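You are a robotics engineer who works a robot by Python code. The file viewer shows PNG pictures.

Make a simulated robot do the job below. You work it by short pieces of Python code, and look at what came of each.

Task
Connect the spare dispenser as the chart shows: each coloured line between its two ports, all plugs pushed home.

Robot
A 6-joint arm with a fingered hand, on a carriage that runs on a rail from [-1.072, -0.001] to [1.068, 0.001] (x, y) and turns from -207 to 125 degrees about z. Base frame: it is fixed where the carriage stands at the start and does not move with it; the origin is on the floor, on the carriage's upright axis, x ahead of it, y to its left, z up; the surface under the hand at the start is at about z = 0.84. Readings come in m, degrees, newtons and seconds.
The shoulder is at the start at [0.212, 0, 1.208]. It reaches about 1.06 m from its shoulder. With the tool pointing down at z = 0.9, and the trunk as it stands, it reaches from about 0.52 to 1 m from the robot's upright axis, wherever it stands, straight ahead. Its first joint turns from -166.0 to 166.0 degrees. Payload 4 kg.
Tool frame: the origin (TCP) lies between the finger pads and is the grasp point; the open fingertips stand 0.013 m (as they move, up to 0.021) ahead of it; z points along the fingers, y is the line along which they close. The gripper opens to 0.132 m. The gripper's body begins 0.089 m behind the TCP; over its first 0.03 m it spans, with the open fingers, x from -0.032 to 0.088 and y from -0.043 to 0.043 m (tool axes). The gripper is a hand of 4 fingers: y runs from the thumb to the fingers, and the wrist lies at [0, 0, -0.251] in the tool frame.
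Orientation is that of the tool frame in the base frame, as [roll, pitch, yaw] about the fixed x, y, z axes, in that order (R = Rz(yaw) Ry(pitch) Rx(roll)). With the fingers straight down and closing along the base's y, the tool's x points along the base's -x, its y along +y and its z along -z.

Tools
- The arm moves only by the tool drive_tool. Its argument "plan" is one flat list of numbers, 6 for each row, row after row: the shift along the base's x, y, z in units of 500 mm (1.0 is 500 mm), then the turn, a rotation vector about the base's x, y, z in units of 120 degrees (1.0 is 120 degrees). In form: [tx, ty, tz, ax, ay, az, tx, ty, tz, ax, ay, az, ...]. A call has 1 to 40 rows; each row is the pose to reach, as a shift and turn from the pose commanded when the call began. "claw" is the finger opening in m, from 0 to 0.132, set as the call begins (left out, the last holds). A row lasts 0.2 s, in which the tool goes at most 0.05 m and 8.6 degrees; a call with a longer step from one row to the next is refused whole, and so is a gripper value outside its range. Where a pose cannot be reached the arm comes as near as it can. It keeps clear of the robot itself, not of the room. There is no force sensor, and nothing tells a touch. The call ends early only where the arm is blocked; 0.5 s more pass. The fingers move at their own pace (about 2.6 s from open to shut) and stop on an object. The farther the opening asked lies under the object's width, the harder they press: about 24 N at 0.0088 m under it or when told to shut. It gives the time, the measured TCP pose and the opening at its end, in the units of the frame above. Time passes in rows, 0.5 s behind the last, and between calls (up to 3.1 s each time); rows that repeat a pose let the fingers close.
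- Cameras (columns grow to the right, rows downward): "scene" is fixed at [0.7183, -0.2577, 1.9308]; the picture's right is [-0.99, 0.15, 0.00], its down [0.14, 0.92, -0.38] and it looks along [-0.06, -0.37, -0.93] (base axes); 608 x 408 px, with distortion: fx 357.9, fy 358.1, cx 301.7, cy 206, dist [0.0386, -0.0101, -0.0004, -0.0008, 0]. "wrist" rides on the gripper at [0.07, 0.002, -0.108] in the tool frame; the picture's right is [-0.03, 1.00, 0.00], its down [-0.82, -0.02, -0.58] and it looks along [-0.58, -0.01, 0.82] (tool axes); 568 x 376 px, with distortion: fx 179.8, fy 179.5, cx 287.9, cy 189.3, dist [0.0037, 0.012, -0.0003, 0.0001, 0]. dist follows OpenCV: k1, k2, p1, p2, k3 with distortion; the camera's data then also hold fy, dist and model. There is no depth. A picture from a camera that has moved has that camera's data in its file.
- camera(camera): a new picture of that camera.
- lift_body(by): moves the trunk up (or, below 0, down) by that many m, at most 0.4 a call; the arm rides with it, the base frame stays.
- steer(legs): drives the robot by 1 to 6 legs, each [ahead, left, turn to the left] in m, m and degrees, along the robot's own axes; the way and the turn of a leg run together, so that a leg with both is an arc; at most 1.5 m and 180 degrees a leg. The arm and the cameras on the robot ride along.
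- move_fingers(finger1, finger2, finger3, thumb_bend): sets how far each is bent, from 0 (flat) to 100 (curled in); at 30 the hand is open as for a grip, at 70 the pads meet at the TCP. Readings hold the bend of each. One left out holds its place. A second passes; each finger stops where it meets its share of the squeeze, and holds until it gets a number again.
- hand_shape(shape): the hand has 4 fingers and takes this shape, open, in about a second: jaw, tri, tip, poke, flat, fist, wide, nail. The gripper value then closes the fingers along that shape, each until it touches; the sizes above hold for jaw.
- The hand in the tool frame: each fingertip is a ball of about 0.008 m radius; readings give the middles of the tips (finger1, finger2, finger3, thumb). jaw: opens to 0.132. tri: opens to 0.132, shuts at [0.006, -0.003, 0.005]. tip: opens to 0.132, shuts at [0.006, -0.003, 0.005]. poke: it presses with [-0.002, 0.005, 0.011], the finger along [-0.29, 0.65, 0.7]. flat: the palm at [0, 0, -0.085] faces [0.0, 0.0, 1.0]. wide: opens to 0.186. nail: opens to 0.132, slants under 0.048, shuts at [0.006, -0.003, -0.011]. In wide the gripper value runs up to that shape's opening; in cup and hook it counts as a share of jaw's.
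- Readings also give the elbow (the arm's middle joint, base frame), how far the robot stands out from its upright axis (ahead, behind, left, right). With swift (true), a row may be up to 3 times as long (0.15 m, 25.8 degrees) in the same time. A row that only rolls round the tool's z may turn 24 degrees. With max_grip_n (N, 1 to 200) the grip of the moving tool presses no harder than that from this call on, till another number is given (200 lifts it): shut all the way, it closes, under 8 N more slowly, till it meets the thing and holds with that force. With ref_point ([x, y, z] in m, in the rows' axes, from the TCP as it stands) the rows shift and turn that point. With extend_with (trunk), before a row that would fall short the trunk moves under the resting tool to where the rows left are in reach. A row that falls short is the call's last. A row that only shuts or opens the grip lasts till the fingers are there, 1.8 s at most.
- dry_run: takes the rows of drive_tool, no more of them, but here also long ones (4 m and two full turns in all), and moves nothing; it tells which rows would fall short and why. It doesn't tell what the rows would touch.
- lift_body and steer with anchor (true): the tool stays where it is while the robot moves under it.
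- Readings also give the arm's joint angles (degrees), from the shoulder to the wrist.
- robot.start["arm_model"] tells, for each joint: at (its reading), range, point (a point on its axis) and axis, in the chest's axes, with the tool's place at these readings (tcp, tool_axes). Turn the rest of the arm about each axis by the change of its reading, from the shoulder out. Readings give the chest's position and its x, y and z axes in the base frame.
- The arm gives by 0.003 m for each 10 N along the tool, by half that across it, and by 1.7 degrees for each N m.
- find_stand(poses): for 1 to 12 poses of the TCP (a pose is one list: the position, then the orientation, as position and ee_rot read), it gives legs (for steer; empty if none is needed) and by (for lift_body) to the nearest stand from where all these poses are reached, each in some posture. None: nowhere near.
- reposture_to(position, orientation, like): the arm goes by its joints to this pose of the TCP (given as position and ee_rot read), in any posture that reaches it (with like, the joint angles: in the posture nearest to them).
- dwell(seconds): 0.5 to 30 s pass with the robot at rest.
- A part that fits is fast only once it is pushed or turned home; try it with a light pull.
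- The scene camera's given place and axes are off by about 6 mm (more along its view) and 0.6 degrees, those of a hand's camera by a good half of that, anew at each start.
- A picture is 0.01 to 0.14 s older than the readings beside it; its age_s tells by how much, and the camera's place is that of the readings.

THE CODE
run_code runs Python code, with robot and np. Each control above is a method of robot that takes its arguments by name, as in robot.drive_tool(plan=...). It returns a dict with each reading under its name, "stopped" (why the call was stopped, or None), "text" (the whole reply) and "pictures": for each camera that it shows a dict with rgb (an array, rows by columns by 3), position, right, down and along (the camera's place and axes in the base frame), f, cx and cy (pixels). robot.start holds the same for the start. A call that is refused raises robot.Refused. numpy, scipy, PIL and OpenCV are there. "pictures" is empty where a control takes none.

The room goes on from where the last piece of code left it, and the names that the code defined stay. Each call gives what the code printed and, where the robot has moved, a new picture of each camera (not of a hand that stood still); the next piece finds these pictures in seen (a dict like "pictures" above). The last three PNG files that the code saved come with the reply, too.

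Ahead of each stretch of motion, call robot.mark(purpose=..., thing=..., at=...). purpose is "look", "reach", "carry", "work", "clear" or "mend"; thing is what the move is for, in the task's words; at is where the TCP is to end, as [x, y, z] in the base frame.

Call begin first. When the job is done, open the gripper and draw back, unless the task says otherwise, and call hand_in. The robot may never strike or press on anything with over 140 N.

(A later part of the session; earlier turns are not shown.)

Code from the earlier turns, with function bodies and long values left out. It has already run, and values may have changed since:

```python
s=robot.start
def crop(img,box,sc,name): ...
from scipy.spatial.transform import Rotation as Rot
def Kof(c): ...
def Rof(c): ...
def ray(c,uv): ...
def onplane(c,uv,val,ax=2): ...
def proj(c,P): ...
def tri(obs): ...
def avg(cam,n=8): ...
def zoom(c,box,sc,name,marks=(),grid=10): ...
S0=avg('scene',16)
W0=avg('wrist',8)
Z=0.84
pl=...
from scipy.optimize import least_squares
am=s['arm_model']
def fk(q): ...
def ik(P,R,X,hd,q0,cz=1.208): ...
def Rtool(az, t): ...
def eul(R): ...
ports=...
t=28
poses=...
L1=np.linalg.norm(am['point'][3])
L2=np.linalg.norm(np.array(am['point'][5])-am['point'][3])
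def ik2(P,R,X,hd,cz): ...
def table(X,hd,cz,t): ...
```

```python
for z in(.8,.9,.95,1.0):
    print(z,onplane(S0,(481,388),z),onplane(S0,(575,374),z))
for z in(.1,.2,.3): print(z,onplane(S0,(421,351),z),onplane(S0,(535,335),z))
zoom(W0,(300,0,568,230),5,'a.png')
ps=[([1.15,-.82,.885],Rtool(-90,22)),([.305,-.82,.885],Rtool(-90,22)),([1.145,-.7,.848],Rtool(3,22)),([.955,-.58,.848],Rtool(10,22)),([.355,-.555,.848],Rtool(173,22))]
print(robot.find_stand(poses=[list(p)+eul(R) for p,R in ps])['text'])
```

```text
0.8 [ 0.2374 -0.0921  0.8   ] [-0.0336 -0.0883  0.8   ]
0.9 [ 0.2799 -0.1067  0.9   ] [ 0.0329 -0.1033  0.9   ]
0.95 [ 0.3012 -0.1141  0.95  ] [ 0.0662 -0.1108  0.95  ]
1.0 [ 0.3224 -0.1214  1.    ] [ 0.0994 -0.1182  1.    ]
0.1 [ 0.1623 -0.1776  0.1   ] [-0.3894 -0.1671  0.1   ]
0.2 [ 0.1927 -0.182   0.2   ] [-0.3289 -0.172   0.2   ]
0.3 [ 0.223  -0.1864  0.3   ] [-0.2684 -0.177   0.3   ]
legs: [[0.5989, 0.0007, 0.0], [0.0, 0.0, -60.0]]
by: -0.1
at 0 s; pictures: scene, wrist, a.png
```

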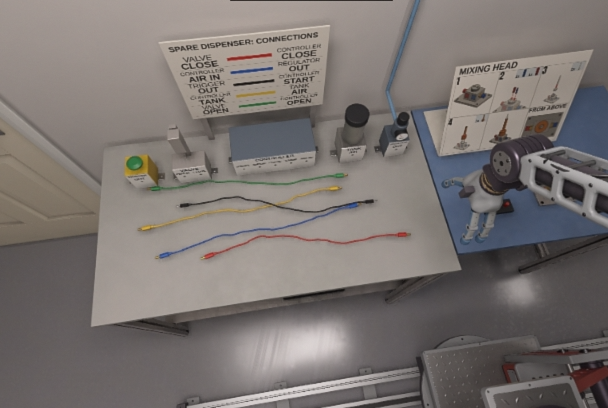

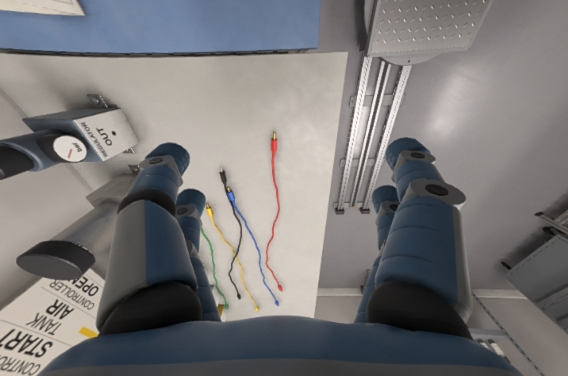

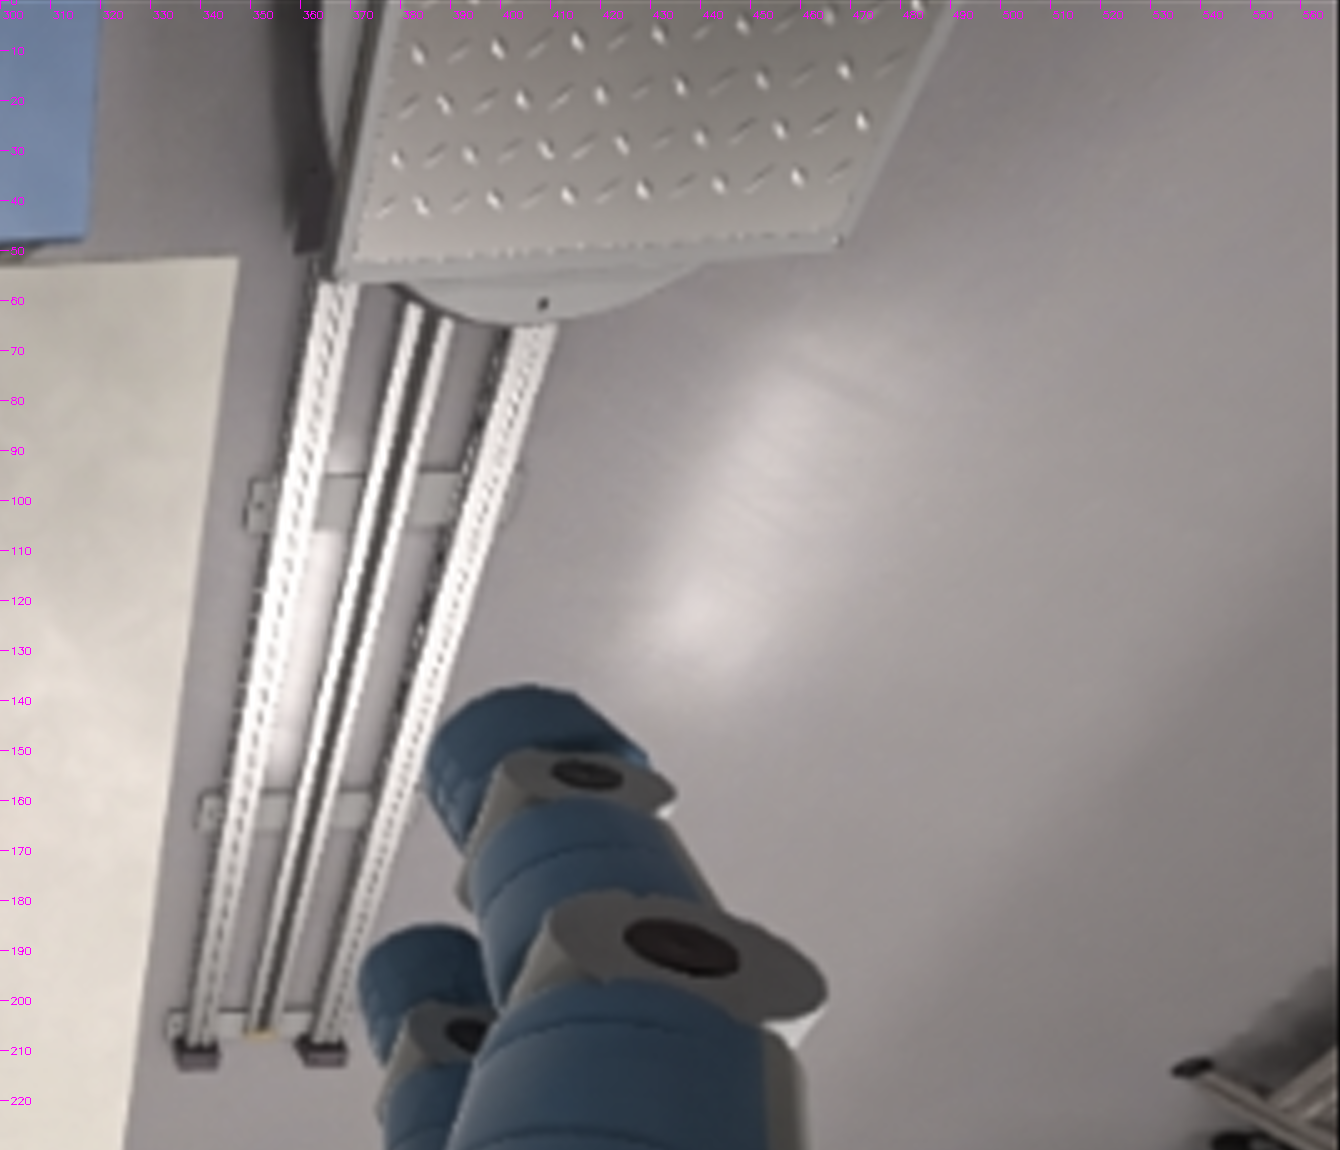

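```python
robot.mark(purpose='reach',thing='green line, near plug',at=[0.51,-0.79,0.85])
def show(r):
    for k in('stopped','clock','position','ee_rot','width','shape','bend','fingertips','joint angles','chest position','robot x, y, heading'):
        if k in r: print(k,r[k],end='; ')
    print()
r=robot.hand_shape(shape='nail'); show(r)
r=robot.lift_body(by=-0.22,anchor=True); print(r['text'])
```

```text
stopped None; clock 0.9; position [0.2737, -0.5261, 1.1083]; ee_rot [-179.9, -0.5, 179.7]; width 0.1319; shape nail; bend [30.0, 30.0, 30.0, 30.0]; fingertips [[0.017, 0.0745, 0.0052], [-0.0182, 0.074, 0.0049], [-0.018, -0.0742, 0.0052], [0.0184, -0.0735, 0.0048]]; joint angles [83.1, 25.3, 0.0, 105.2, -0.5, 49.5, -172.5]; chest position [0.211, -0.001, 1.2078]; robot x, y, heading [-0.0004, 0.0031, 0.1]; 
clock: 1.8
position: [0.2741, -0.526, 1.1084]
ee_rot: [-179.9, -0.8, 179.3]
width: 0.1319
shape: nail
bend: [30.0, 30.0, 30.0, 30.0]
fingertips: [[0.017, 0.0745, 0.0052], [-0.0182, 0.074, 0.0049], [-0.018, -0.0742, 0.0052], [0.0184, -0.0735, 0.0048]]
joint angles: [83.7, 24.6, 0.0, 104.8, -1.0, 50.6, -172.3]
elbow: [0.2459, -0.2125, 1.5694]
out of reach, approached as far as the arm can: row 1
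trunk travel left (down, up): [-0.514, 0.114]
robot x, y, heading: [-0.0004, 0.0031, 0.1]
stands out: [1.298, 1.302, 0.238, 0.609]
chest position: [0.2199, 0.0006, 1.1992]
chest axes: [[1.0, 0.0, 0.0], [0.0, 1.0, 0.0], [0.0, 0.0, 1.0]]
at 2 s; pictures: scene, wrist
```

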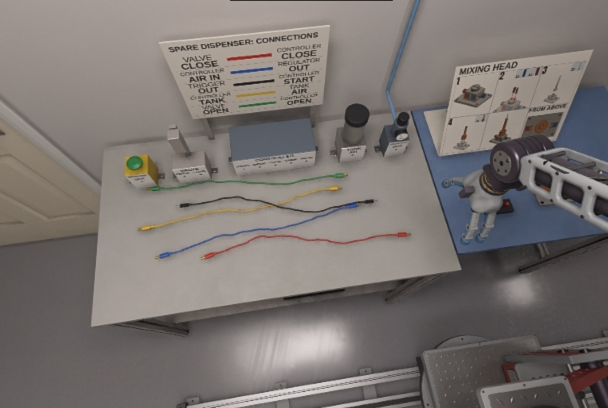

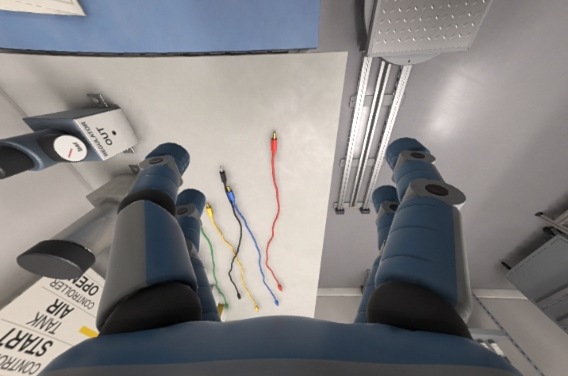

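```python
from scipy.interpolate import PchipInterpolator, CubicSpline
def Rread(r): return Rot.from_euler('xyz',r['ee_rot'],degrees=True).as_matrix()
class G: pass
def sync(r):
    G.P=np.array(r['position'],float); G.R=Rread(r); G.r=r
sync(r)
def rows_for(wps,vmax=0.04,wmax=7.5,nmin=2,ease=True):
    # wps: list of (P,R); smooth path from the commanded pose through them
    Ps=[G.P]+[np.array(p,float) for p,_ in wps]; Rs=[G.R]+[R for _,R in wps]
    rv=[np.zeros(3)]+[Rot.from_matrix(R@G.R.T).as_rotvec() for R in Rs[1:]]
    d=[0]
    for i in range(1,len(Ps)):
        d.append(d[-1]+max(np.linalg.norm(Ps[i]-Ps[i-1])/vmax,np.degrees(Rot.from_matrix(Rs[i]@Rs[i-1].T).magnitude())/wmax,1e-3))
    X=np.c_[np.array(Ps)-G.P,np.array(rv)]
    f=PchipInterpolator(d,X) 
    u=np.linspace(0,d[-1],600); Y=f(u)
    st=np.maximum(np.linalg.norm(np.diff(Y[:,:3],axis=0),axis=1)/vmax,np.degrees((Rot.from_rotvec(Y[1:,3:])*Rot.from_rotvec(Y[:-1,3:]).inv()).magnitude())/wmax)
    S=np.r_[0,np.cumsum(st+1e-9)]; L=S[-1]
    n=max(nmin,int(np.ceil(L+(1.5 if ease and L>1 else 0))))
    w=np.ones(n)
    if ease and n>=4: w[0]=w[-1]=.45; w[1]=w[-2]=.85
    sv=np.cumsum(w)/w.sum()*L
    Y=f(np.interp(sv,S,u)); Y[-1]=X[-1]
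    return Y
def plan_of(Y): return [float(v) for v in np.c_[Y[:,:3]/.5,np.degrees(Y[:,3:])/120].ravel()]
def run_rows(Y,quiet=False,**kw):
    r=robot.drive_tool(plan=plan_of(Y),**kw)
    G.P=G.P+Y[-1,:3]; G.R=Rot.from_rotvec(Y[-1,3:]).as_matrix()@G.R; G.r=r
    eP=np.array(r['position'])-G.P; eR=np.degrees(Rot.from_matrix(Rread(r)@G.R.T).as_rotvec())
    short=r['stopped'] or 'out of reach' in r['text']
    if not quiet or short: print(len(Y),'rows; cmd',G.P,'err mm',(eP*1e3).round(1),'deg',eR.round(2),'w',r['width'],'q',r['joint angles'],'t',r['clock'])
    if short:
        print(r['text']); sync(r); raise RuntimeError('call ended short')
    return r
def go(wps,vmax=0.04,wmax=7.5,nmin=2,hold=0,quiet=False,**kw):
    Y=rows_for(wps,vmax,wmax,nmin)
    if hold: Y=np.r_[Y,np.repeat(Y[-1:],hold,0)]
    return run_rows(Y,quiet,**kw)
def dry(wps,**kw):
    print(robot.dry_run(plan=plan_of(rows_for(wps,**kw)))['text'])
T=22
wp=[([0.52,-0.66,1.0],Rtool(-90,T))]
dry(wp)
r=go(wp,claw=0.028); show(r); print(r['pictures'].keys())
```

```text
every row is in reach
fingertips at the last pose, as now bent (base frame): [[0.594, -0.645, 0.988], [0.594, -0.678, 1.002], [0.446, -0.679, 1.002], [0.446, -0.645, 0.989]]
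14 rows; cmd [ 0.52 -0.66  1.  ] err mm [ 1.   1.4 -0.6] deg [-0.2  -0.09  0.14] w 0.0266 q [61.9, 47.0, 0.0, 85.9, -21.6, 29.0, -44.7] t 5.3
stopped None; clock 5.3; position [0.521, -0.6586, 0.9994]; ee_rot [179.9, 22.2, 90.1]; width 0.0266; shape nail; bend [67.0, 67.0, 67.0, 51.0]; fingertips [[0.0182, 0.0219, -0.0112], [-0.0179, 0.0219, -0.0111], [-0.0179, -0.0225, -0.0107], [0.0169, -0.0227, -0.0101]]; joint angles [61.9, 47.0, 0.0, 85.9, -21.6, 29.0, -44.7]; chest position [0.2201, 0.0006, 1.1992]; robot x, y, heading [-0.0004, 0.0031, 0.1]; 
dict_keys([])
at 5 s; pictures: scene, wrist
```

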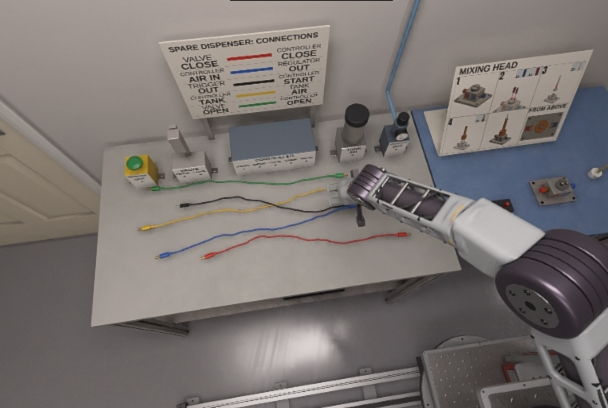

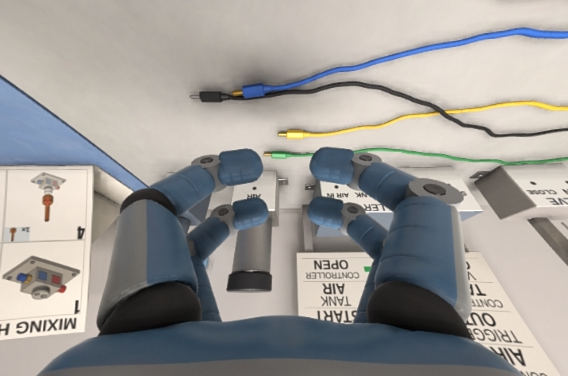

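```python
def snap(cam='wrist',n=6):
    c=avg(cam,n); c['cmdP']=G.P.copy(); c['cmdR']=G.R.copy(); c['rP']=np.array(G.r['position']); c['rR']=Rread(G.r); c['tips']=np.array(G.r['fingertips']); c['q']=G.r['joint angles']; c['chest']=G.r['chest position']; c['base']=G.r['robot x, y, heading']; return c
W1=snap();S1=snap('scene')
def t2b(c,p): return np.array(p)@c['rR'].T+c['rP']
zoom(W1,(170,70,400,250),6,'a.png',marks=proj(W1,t2b(W1,W1['tips'])))
zoom(S1,(300,90,430,240),8,'b.png',marks=proj(S1,np.r_[t2b(S1,S1['tips']),[W1['position']]]))
zoom(W1,(180,150,568,376),4,'c.png')
print(proj(S0,W0['position']))
print((W1['position']-W1['rP'])@W1['rR'], W1['rR'].T@Rof(W1))
```

```text
[515.0715 183.8207]
[ 0.0695  0.0031 -0.1075] [[-0.0243 -0.816  -0.5776]
 [ 0.9997 -0.019  -0.0152]
 [ 0.0014 -0.5778  0.8162]]
at 5 s; pictures: a.png, b.png, c.png
```

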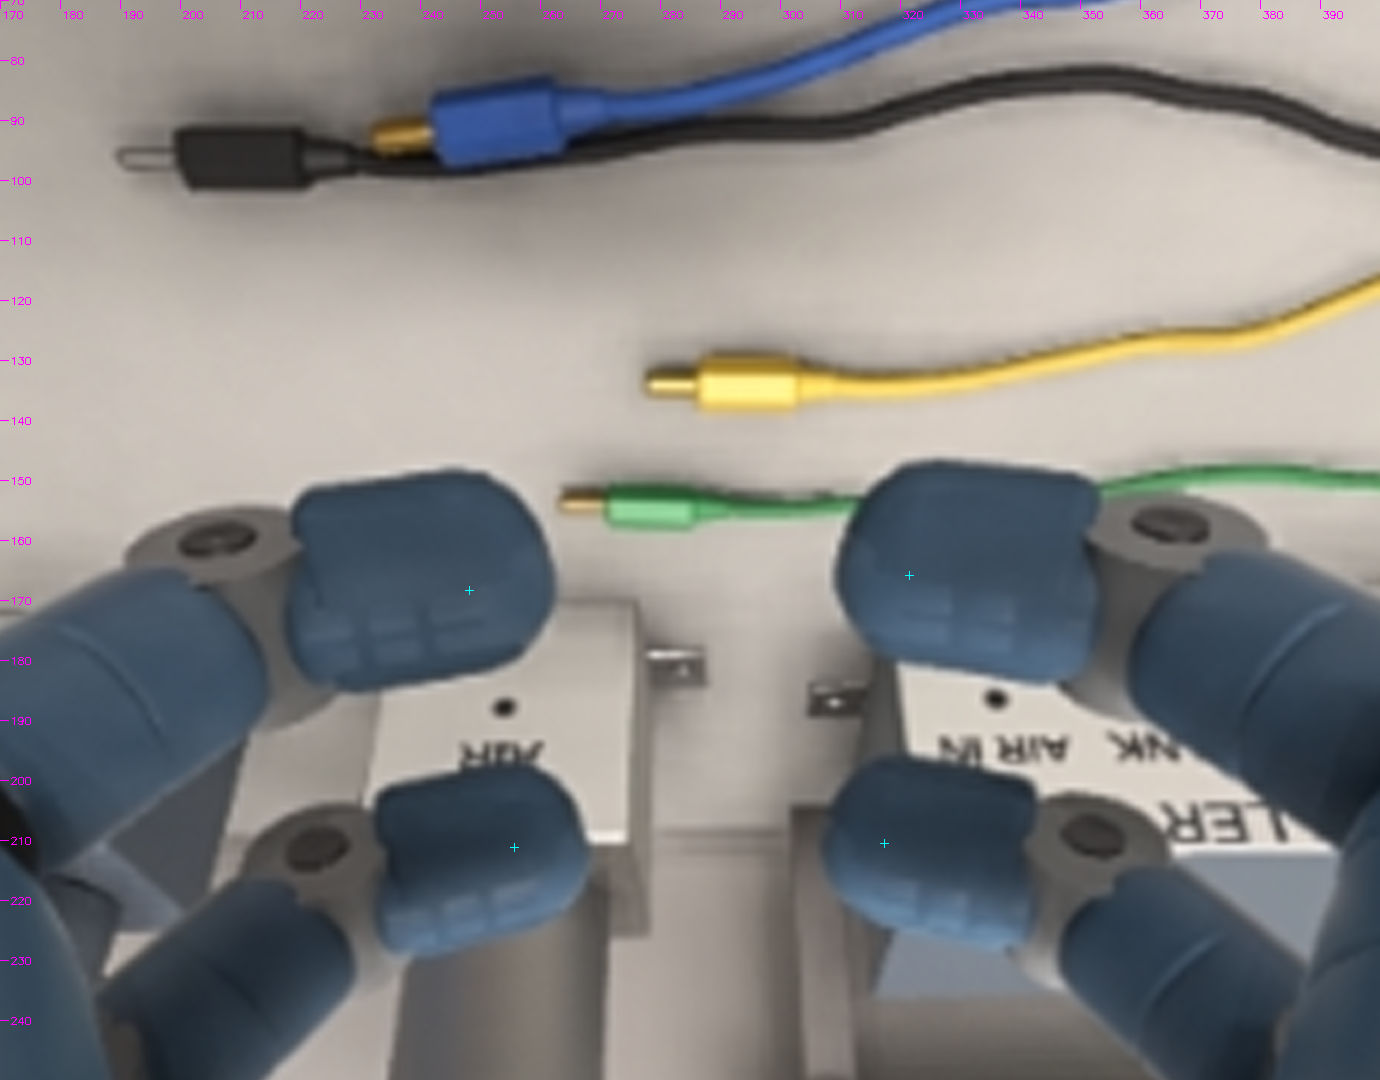

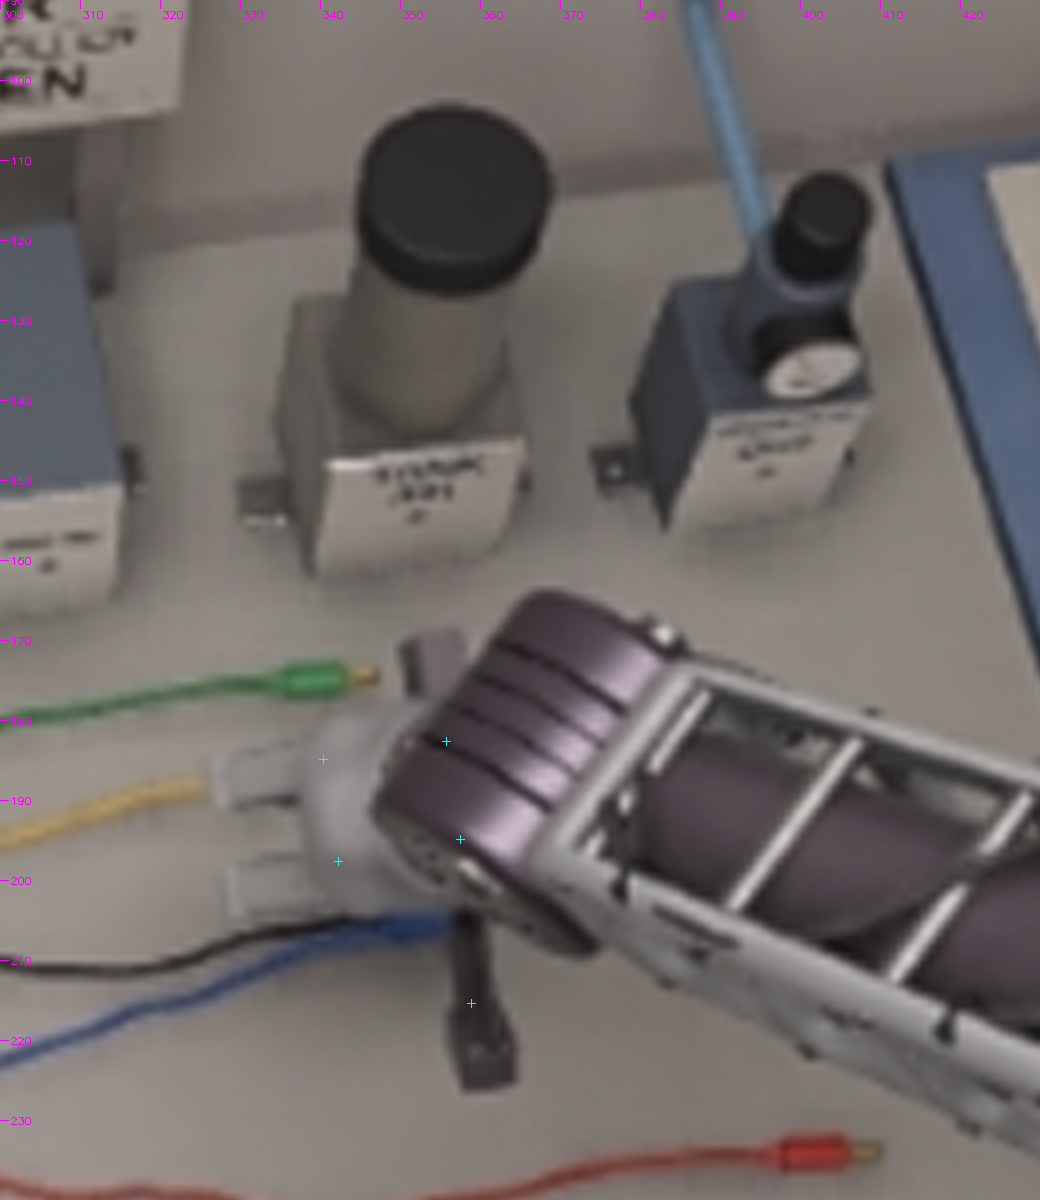

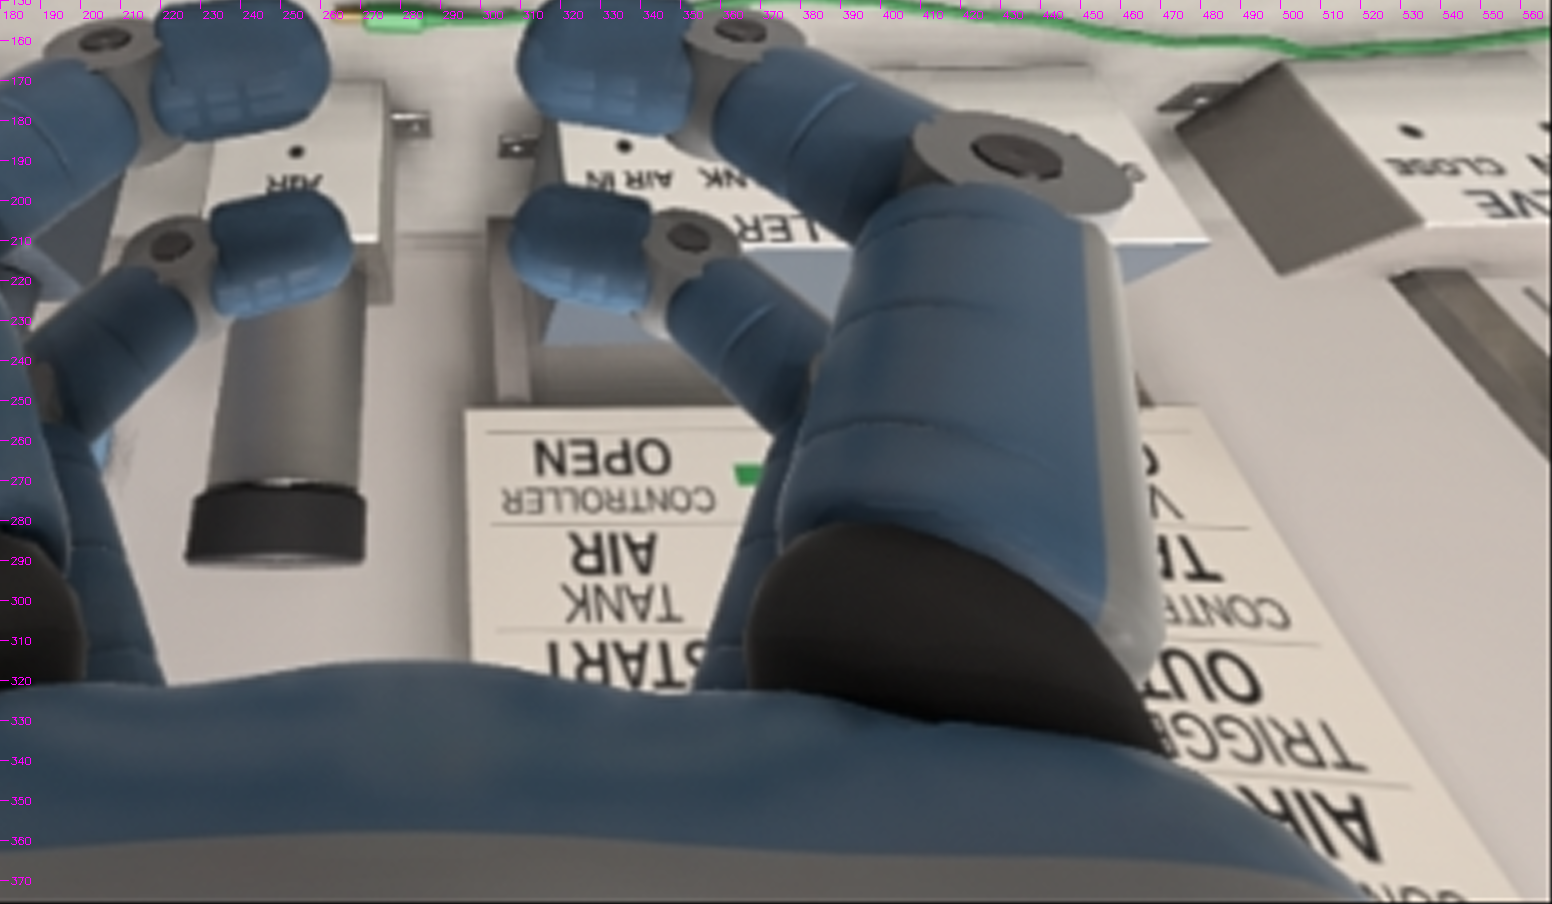

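```python
S0['rP']=np.array(s['position']);S0['rR']=Rread(s);W0['rP']=S0['rP'];W0['rR']=S0['rR']
def intool(c):
    d=dict(c); R=c['rR']
    d['position']=(c['position']-c['rP'])@R
    for k in('right','down','along'): d[k]=c[k]@R
    return d
print('box',tri([(intool(S0),(460.5,193)),(intool(S1),(353.5,170))]))
print('box2',tri([(intool(S0),(458.5,193.3)),(intool(S1),(350,170.5))]))
print('cap front top',tri([(S0,(357.5,122.3)),(W1,(248,290.5))]), onplane(W1,(248,290.5),-.85,1),onplane(W1,(248,271),-.853,1))
print('tank port',tri([(S0,(352,154.4)),(W1,(254,187.7))]))
print('tankTL',tri([(S0,(341,147.7)),(W1,(274.5,209.7))]))
print('tankBL',tri([(S0,(339.2,162)),(W1,(276,170.5))]))
print('airin',tri([(S0,(306,160.6)),(W1,(336,186.3))]))
print('vclose',tri([(S0,(200.4,173.8)),(W1,(532.8,182.6))]))
print('ctl TL',tri([(S0,(232,161)),(W1,(482,210.5))]))
print('blk front',tri([(W0,(221.6,171.2)),(W1,(199.6,96.3))]),tri([(S0,(373.3,200.6)),(W1,(199.6,96.3))]))
print('yel front',tri([(W0,(208,207.5)),(W1,(286.2,133.8))]),tri([(S0,(337.5,187.6)),(W1,(286.2,133.8))]))
for n,pts in dict(yel=[(277.3,133.8),(286.2,133.8),(303,133.9),(309,134)],blk=[(189.3,96.3),(199.6,96.3),(221,96.4),(229,96.5)],grn=[(263,153.5),(271,154),(286,154.6),(291,154.7)]).items():
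    P=np.array([onplane(W1,p,.846) for p in pts]);print(n,P[1],np.linalg.norm(np.diff(P,axis=0),axis=1), np.linalg.norm(P[1]-W1['position'])/179.8)
print('gauge',tri([(S0,(401.5,136)),(W0,(70,148))]))
zoom(W1,(180,70,280,110),14,'a.png');zoom(W1,(255,120,325,165),18,'b.png')
```

```text
box (array([-0.0475, -0.0004, -0.0977]), [array([-0.35, -0.73]), array([-0.65,  0.26])])
box2 (array([-0.0491,  0.0031, -0.0933]), [array([0.64, 1.28]), array([ 1.12, -0.48])])
cap front top (array([ 0.4621, -0.8424,  1.0561]), [array([ 0.1 , -0.01]), array([ 0.21, -0.04])]) [ 0.4602 -0.85    1.0557] [ 0.4566 -0.853   1.0295]
tank port (array([ 0.4577, -0.832 ,  0.8902]), [array([ 0.29, -0.04]), array([ 0.52, -0.05])])
tankTL (array([ 0.4973, -0.8385,  0.9327]), [array([ 0.54, -0.14]), array([ 0.99, -0.22])])
tankBL (array([ 0.4974, -0.8318,  0.8506]), [array([ 0.23, -0.08]), array([ 0.4 , -0.12])])
airin (array([ 0.6116, -0.8361,  0.8867]), [array([ 0.46, -0.43]), array([ 0.95, -0.62])])
vclose (array([ 0.9609, -0.8404,  0.8853]), [array([ 0.03, -0.13]), array([ 0.28, -0.19])])
ctl TL (array([ 0.8483, -0.841 ,  0.939 ]), [array([ 0.1 , -0.24]), array([ 0.51, -0.34])])
blk front (array([ 0.4083, -0.6852,  0.8434]), [array([ 0.37, -0.13]), array([0.27, 0.77])]) (array([ 0.4234, -0.6652,  0.8748]), [array([-0.33, -0.28]), array([-1.16, -0.99])])
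yel front (array([ 0.5193, -0.7497,  0.8428]), [array([ 0.29, -0.19]), array([0.13, 0.56])]) (array([ 0.5213, -0.7366,  0.8554]), [array([ 0.54, -0.38]), array([ 1.25, -0.74])])
yel [ 0.5192 -0.7459  0.846 ] [0.014  0.0266 0.0095] 0.0016536081321915053
blk [ 0.4097 -0.6827  0.846 ] [0.0131 0.0273 0.0102] 0.0015834815766293143
grn [ 0.4907 -0.7905  0.846 ] [0.0142 0.0269 0.009 ] 0.0018327006414677834
gauge (array([ 0.3031, -0.8403,  0.9583]), [array([ 0.83, -1.55]), array([6.09, 0.98])])
at 5 s; pictures: a.png, b.png
```

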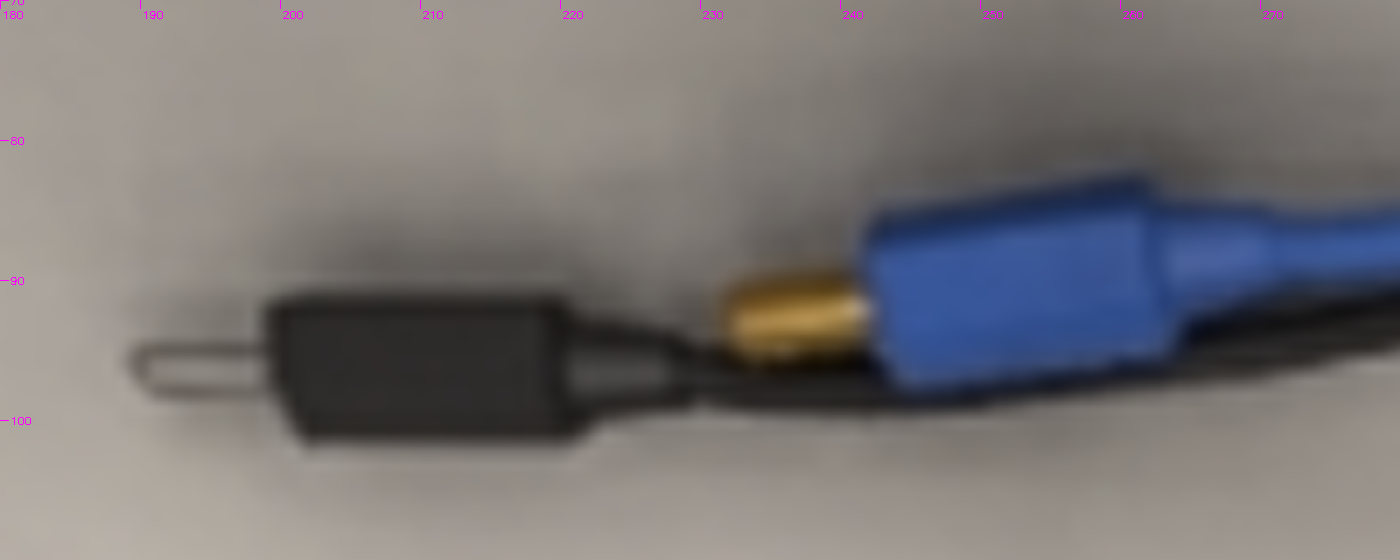

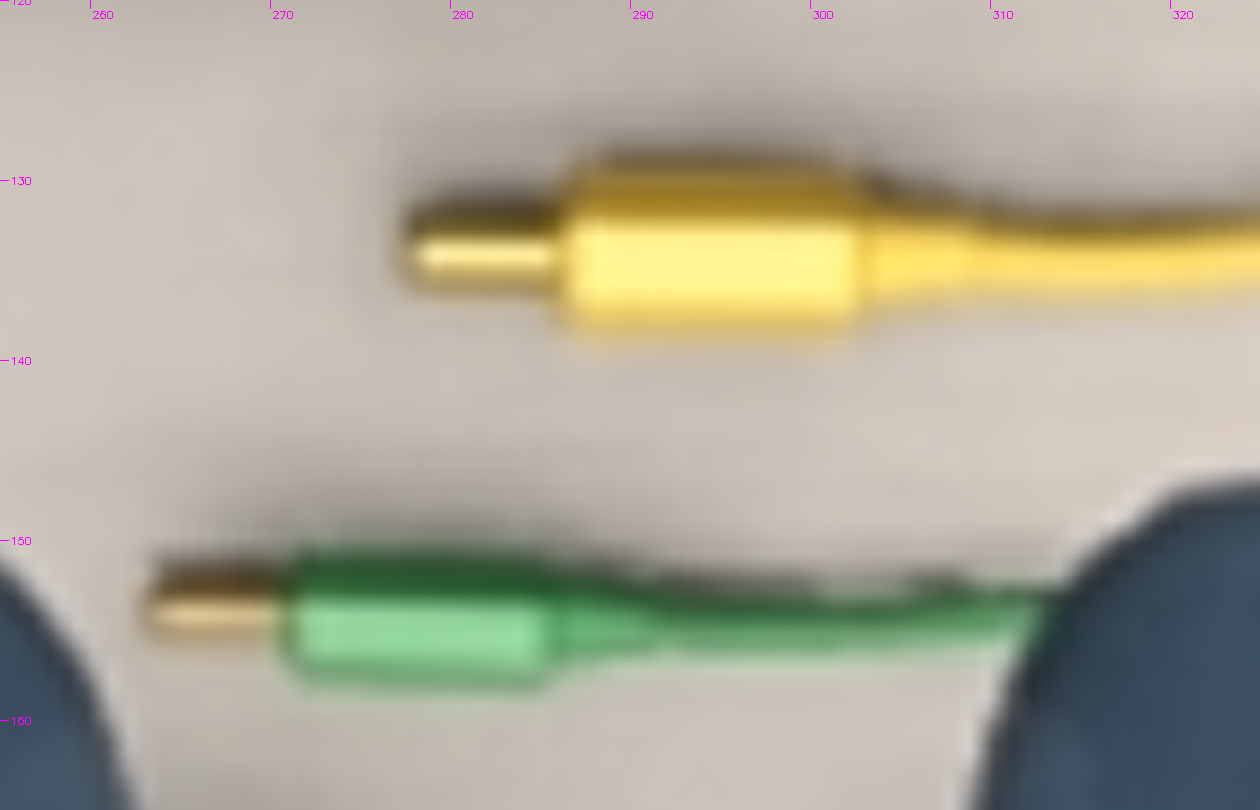

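```python
T=12
PIN=np.array([-0.018,0,0.005])   # pinch point in the tool frame
def pose(pinch,az,t=None):
    R=Rtool(az,T if t is None else t); return (np.array(pinch,float)-R@PIN,R)
def table(xs,ys,cz,hd):
    print('shoulder',xs,ys,cz)
    ps=[('P'+k,pose([ports[k],-.82,.885],-90)) for k in('trig','vopen','copen','airin','reg')]
    ps+=[(n,pose(p,a)) for n,p,a in[('redR',[.355,-.555,.848],173),('greenR',[.51,-.79,.848],176),('redL',[.955,-.58,.848],10),('yelL',[1.145,-.70,.848],3),('blueL',[1.09,-.6,.848],7),('blkL',[1.025,-.76,.848],0),('grnL',[.95,-.75,.848],-25)]]
    c0=Rot.from_euler('z',hd,degrees=True).apply([.212,0,0])
    for n,(p,R) in ps:
        q,e=ik2(p+[c0[0]-xs,c0[1]-ys,0],R,0,hd,cz); print('  ',n,q.round(0),round(e,4))
table(.62,-.2,1.0,-40);table(.62,-.21,1.1,-50);table(.47,-.2,1.05,-40)
Wt=intool(W1)
for n,uv,x in[('dist F',(352,209),-.009),('dist R',(365,157.5),.027),('mid R',(433.5,188.5),.029),('dist R-',(206,159.7),.027)]: print(n,onplane(Wt,uv,x,0))
Wt=intool(W0);zoom(W0,(350,120,500,340),5,'a.png')
```

```text
shoulder 0.62 -0.2 1.0
   Ptrig [  6.  60.   0.  43.  -9.  69. -43.] 0.0
   Pvopen [ 14.  44.   0.  74.  -9.  52. -50.] 0.0
   Pcopen [ 35.  31.   0.  99.  -5.  39. -71.] 0.0
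   Pairin [ 50.  29.   0. 102.   0.  36. -90.] 0.0
   Preg [  80.   39.    0.   85.    8.   46. -125.] 0.0
   redR [ 78.  19.   0. 128. -22.  31.  -2.] 0.0
   greenR [ 54.  37.   0.  94. -16.  50.  11.] 0.0
   redL [  16.   25.    0.  118.   20.   34. -172.] 0.0
   yelL [   8.   47.    0.   75.   12.   51. -148.] 0.0
   blueL [   6.   34.    0.   99.   15.   40. -154.] 0.0
   blkL [  19.   44.    0.   82.   14.   49. -158.] 0.0
   grnL [  23.   36.    0.   97.   12.   38. -137.] 0.0
shoulder 0.62 -0.21 1.1
   Ptrig [ -5.  64.   0.  51. -10.  57. -41.] 0.0
   Pvopen [  4.  50.   0.  79. -11.  41. -46.] 0.0
   Pcopen [ 25.  39.   0. 103.  -7.  26. -69.] 0.0
   Pairin [ 40.  37.   0. 107.   0.  24. -90.] 0.0
   Preg [  70.   45.    0.   90.   11.   35. -128.] 0.0
   redR [ 69.  31.   0. 132. -42.  17.  18.] 0.0
   greenR [ 44.  45.   0.  98. -19.  39.  16.] 0.0
   redL [   5.   35.    0.  121.   31.   21. -184.] 0.0
   yelL [  -3.   54.    0.   78.   14.   41. -151.] 0.0
   blueL [  -5.   43.    0.  102.   20.   28. -159.] 0.0
   blkL [   9.   51.    0.   85.   16.   39. -161.] 0.0
   grnL [  12.   44.    0.  100.   16.   27. -141.] 0.0
shoulder 0.47 -0.2 1.05
   Ptrig [ -1.  79.   0.  11. -10.  75. -38.] 0.0435
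   Pvopen [  5.  64.   0.  42.  -9.  66. -42.] 0.0
   Pcopen [ 22.  41.   0.  88.  -9.  40. -55.] 0.0
   Pairin [ 35.  35.   0. 100.  -6.  33. -70.] 0.0
   Preg [  67.   36.    0.  100.    6.   33. -112.] 0.0
   redR [ 57.  21.   0. 137. -30.  24.  28.] 0.0
   greenR [ 39.  42.   0.  94. -16.  48.  25.] 0.0
   redL [   3.   39.    0.  101.   17.   34. -157.] 0.0
   yelL [  -0.   71.    0.   34.    9.   66. -136.] 0.0
   blueL [  -3.   51.    0.   74.   12.   46. -141.] 0.0
   blkL [   9.   60.    0.   57.   11.   56. -145.] 0.0
   grnL [  11.   49.    0.   79.    8.   41. -122.] 0.0
dist F [-0.009   0.0424 -0.02  ]
dist R [ 0.027   0.0429 -0.0195]
mid R [ 0.029   0.0569 -0.0516]
dist R- [ 0.027  -0.0428 -0.018 ]
at 5 s; pictures: a.png
```

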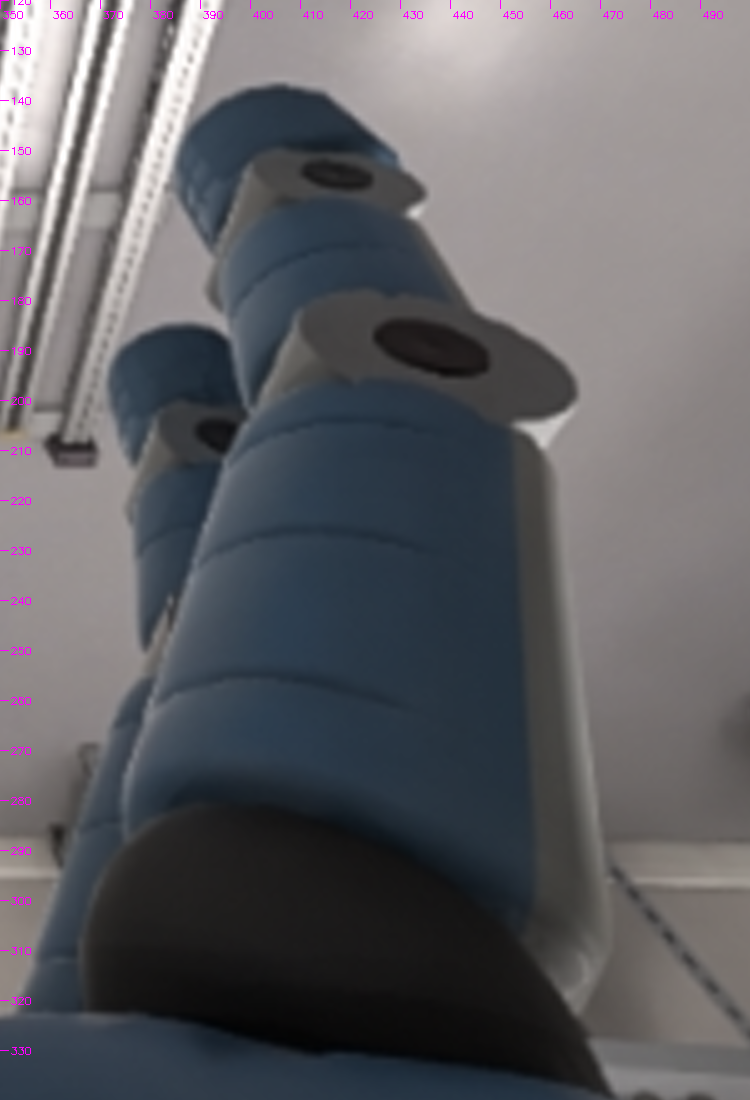

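```python
r=robot.lift_body(by=-0.2,anchor=True); print(r['text']); 
print(np.array(r['position'])-G.P)
```

```text
clock: 8.9
position: [0.5193, -0.6597, 0.9998]
ee_rot: [179.9, 22.2, 90.1]
width: 0.0266
shape: nail
bend: [67.0, 67.0, 67.0, 51.0]
fingertips: [[0.0182, 0.0219, -0.0112], [-0.0179, 0.0219, -0.0111], [-0.0179, -0.0225, -0.0107], [0.0169, -0.0227, -0.0101]]
joint angles: [69.6, 29.4, 0.0, 84.6, -10.7, 45.4, -63.6]
elbow: [0.3921, -0.2256, 1.3489]
trunk travel left (down, up): [-0.314, 0.314]
robot x, y, heading: [-0.0004, 0.0031, 0.1]
stands out: [1.298, 1.302, 0.238, 0.685]
chest position: [0.3088, 0.0005, 1.001]
chest axes: [[1.0, 0.0, 0.0], [0.0, 1.0, 0.0], [0.0, 0.0, 1.0]]
[-0.0007  0.0003 -0.0002]
at 9 s; pictures: scene, wrist
```

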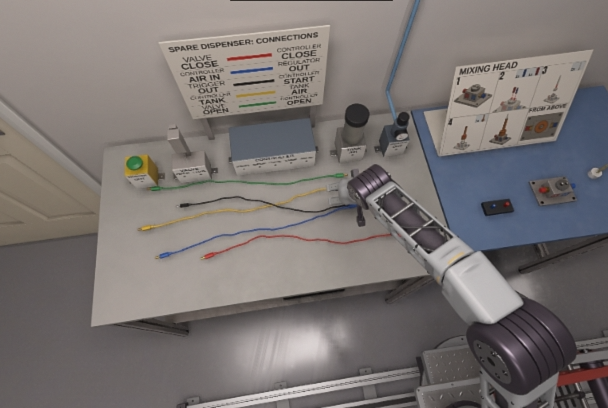

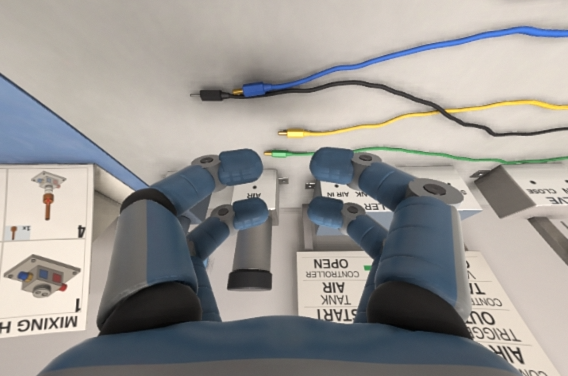

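```python
G.r=r
W1b=snap()
r=robot.steer(legs=[[0.375,0,0],[0,0,-42]],anchor=True); print(r['text']); 
print(np.array(r['position'])-G.P)
```

```text
clock: 22.9
position: [0.5187, -0.6615, 0.9996]
ee_rot: [-179.9, 22.0, 89.7]
width: 0.0266
shape: nail
bend: [67.0, 67.0, 67.0, 51.0]
fingertips: [[0.0182, 0.0219, -0.0112], [-0.0179, 0.0219, -0.0111], [-0.0179, -0.0225, -0.0107], [0.0169, -0.0227, -0.0101]]
joint angles: [61.2, 0.5, 0.0, 126.0, 8.9, 32.4, -109.6]
elbow: [0.5929, -0.2492, 1.4252]
trunk travel left (down, up): [-0.315, 0.313]
robot x, y, heading: [0.3745, 0.0013, -42.0]
stands out: [0.772, 1.331, 0.717, 1.222]
chest position: [0.6042, -0.2072, 1.0007]
chest axes: [[0.742, -0.6704, 0.0], [0.6704, 0.742, 0.0], [0.0, 0.0, 1.0]]
[-0.0013 -0.0015 -0.0004]
at 23 s; pictures: scene, wrist
```

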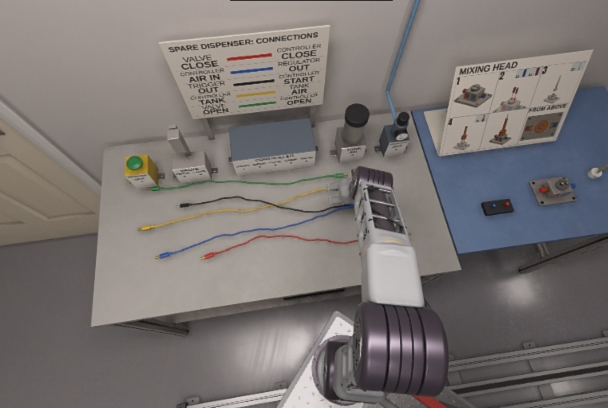

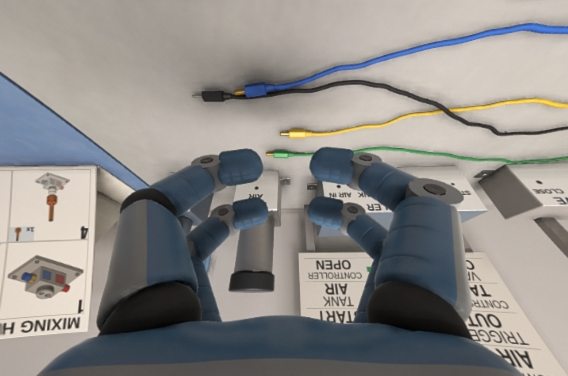

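```python
G.r=r; W2=snap()
G.P=(G.P+np.array(r['position']))/2; G.R=Rtool(-90.15,22)
robot.mark(purpose='reach',thing='green line, near plug',at=[0.526,-0.792,0.856])
wp=[pose([0.53,-0.765,0.925],177)]
dry(wp)
r=go(wp,claw=0.014)
r=robot.move_fingers(finger2=61,finger3=61); G.r=r; show(r)
W3=snap()
zoom(W3,(170,120,400,300),6,'a.png',marks=proj(W3,t2b(W3,W3['tips'])))
```

```text
every row is in reach
fingertips at the last pose, as now bent (base frame): [[0.566, -0.79, 0.933], [0.531, -0.788, 0.941], [0.534, -0.744, 0.941], [0.569, -0.746, 0.933]]
14 rows; cmd [ 0.5486 -0.766   0.9261] err mm [-0.9 -0.6  1. ] deg [ 0.3   0.08 -0.56] w 0.0131 q [48.3, 27.8, 0.0, 97.5, -14.5, 56.4, 11.2] t 26.2
stopped None; clock 27.4; position [0.5475, -0.7665, 0.927]; ee_rot [-179.9, 12.1, -3.2]; width 0.0147; shape fingers; bend [71.0, 68.0, 68.0, 56.0]; fingertips [[0.0188, 0.0154, -0.0108], [-0.0175, 0.0144, -0.0011], [-0.0182, -0.0144, -0.0011], [0.018, -0.0157, -0.0103]]; joint angles [48.3, 27.8, 0.0, 97.6, -14.5, 56.3, 11.1]; chest position [0.6042, -0.2072, 1.0007]; robot x, y, heading [0.3745, 0.0013, -42.0];
at 27 s; pictures: scene, wrist, a.png
```

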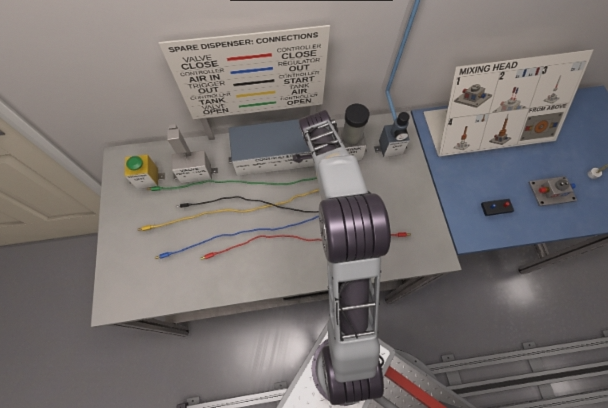

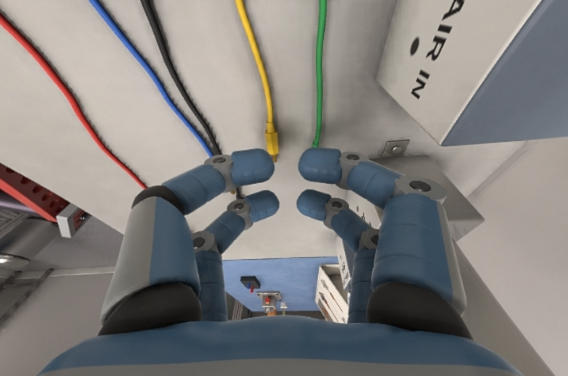

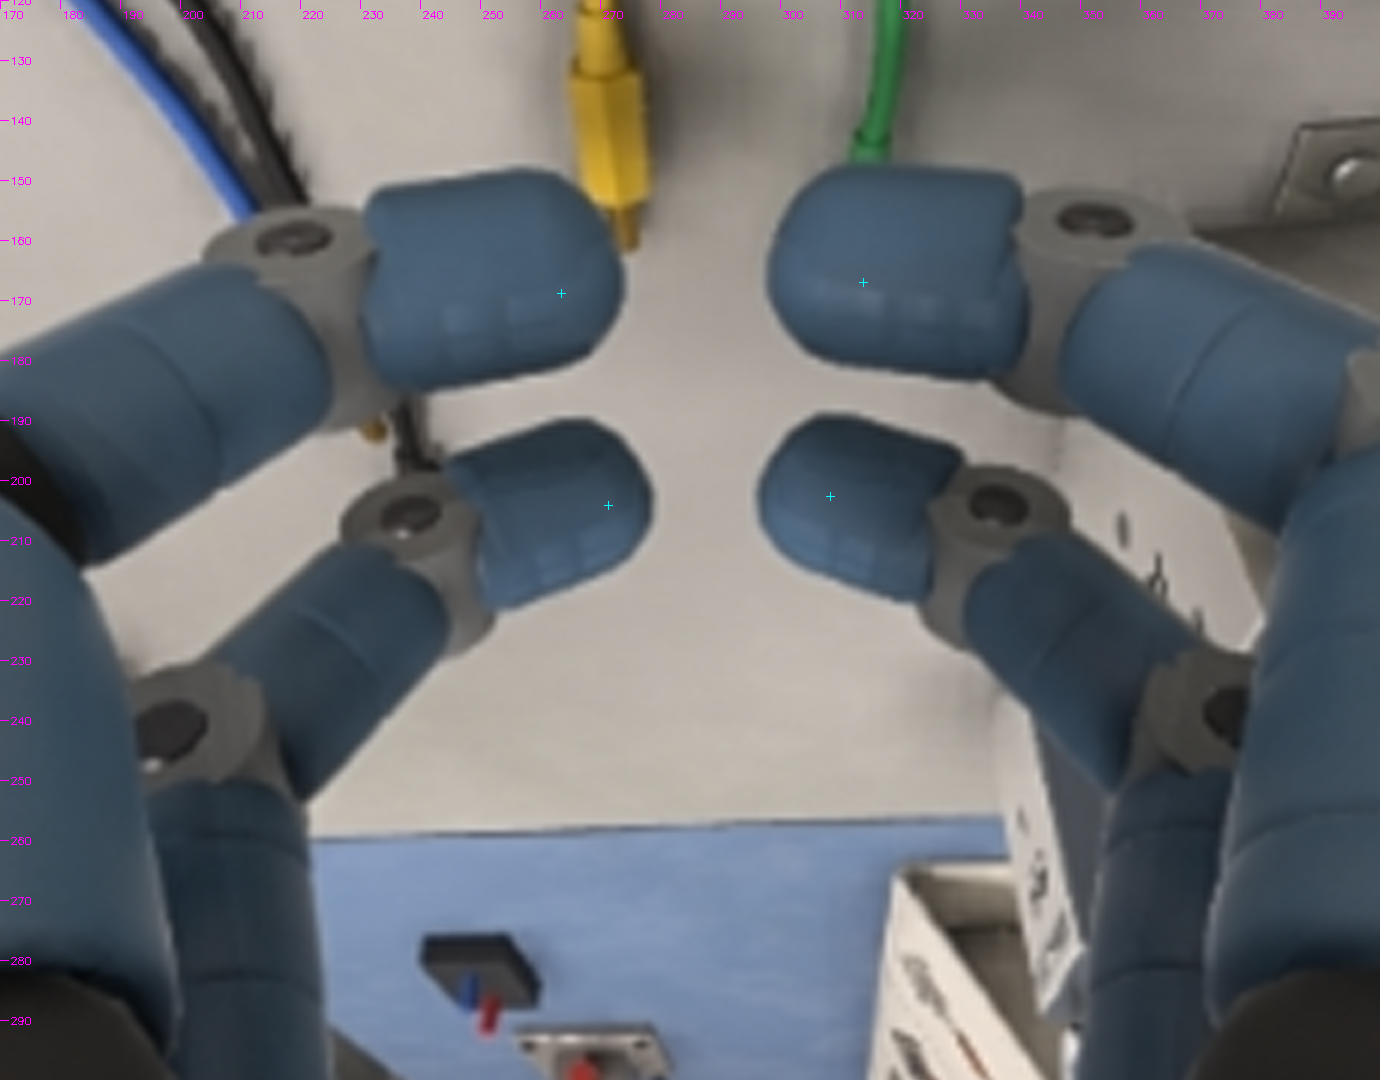

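```python
zoom(W2,(225,120,405,215),8,'a.png');zoom(W3,(360,0,500,170),7,'b.png');zoom(W3,(250,110,330,170),14,'c.png')
def blob(c,uv,rad=5,it=3):
    g=c['f32'].mean(2); u,v=uv
    for _ in range(it):
        x0,y0=int(round(u)),int(round(v)); ys,xs=np.mgrid[y0-rad-2:y0+rad+3,x0-rad-2:x0+rad+3]; p=g[ys,xs]
        d=np.hypot(xs-u,ys-v); ring=(d>rad-.5)&(d<rad+1.5)
        bg=np.median(p[ring]); w=np.clip((bg-p)/(bg-p[d<rad].min())-.15,0,.6)*(d<rad)
        u,v=(w*xs).sum()/w.sum(),(w*ys).sum()/w.sum()
    return np.array([u,v])
for c in(W1,W1b,W2): print(blob(c,(255,187),4),blob(c,(336.5,186),4))
print(blob(W3,(414,46),11))
print(tri([(W2,blob(W2,(337.5,186),4)),(W3,blob(W3,(414,46),11))]))
```

```text
[254.0242 187.9095] [336.3484 185.0162]
[254.2333 186.8149] [336.4794 183.4695]
[256.1272 187.5889] [338.6344 183.7855]
[414.2374  45.9493]
(array([ 0.612 , -0.8478,  0.8765]), [array([-0.7 ,  0.61]), array([-1.22, -2.78])])
at 27 s; pictures: a.png, b.png, c.png
```

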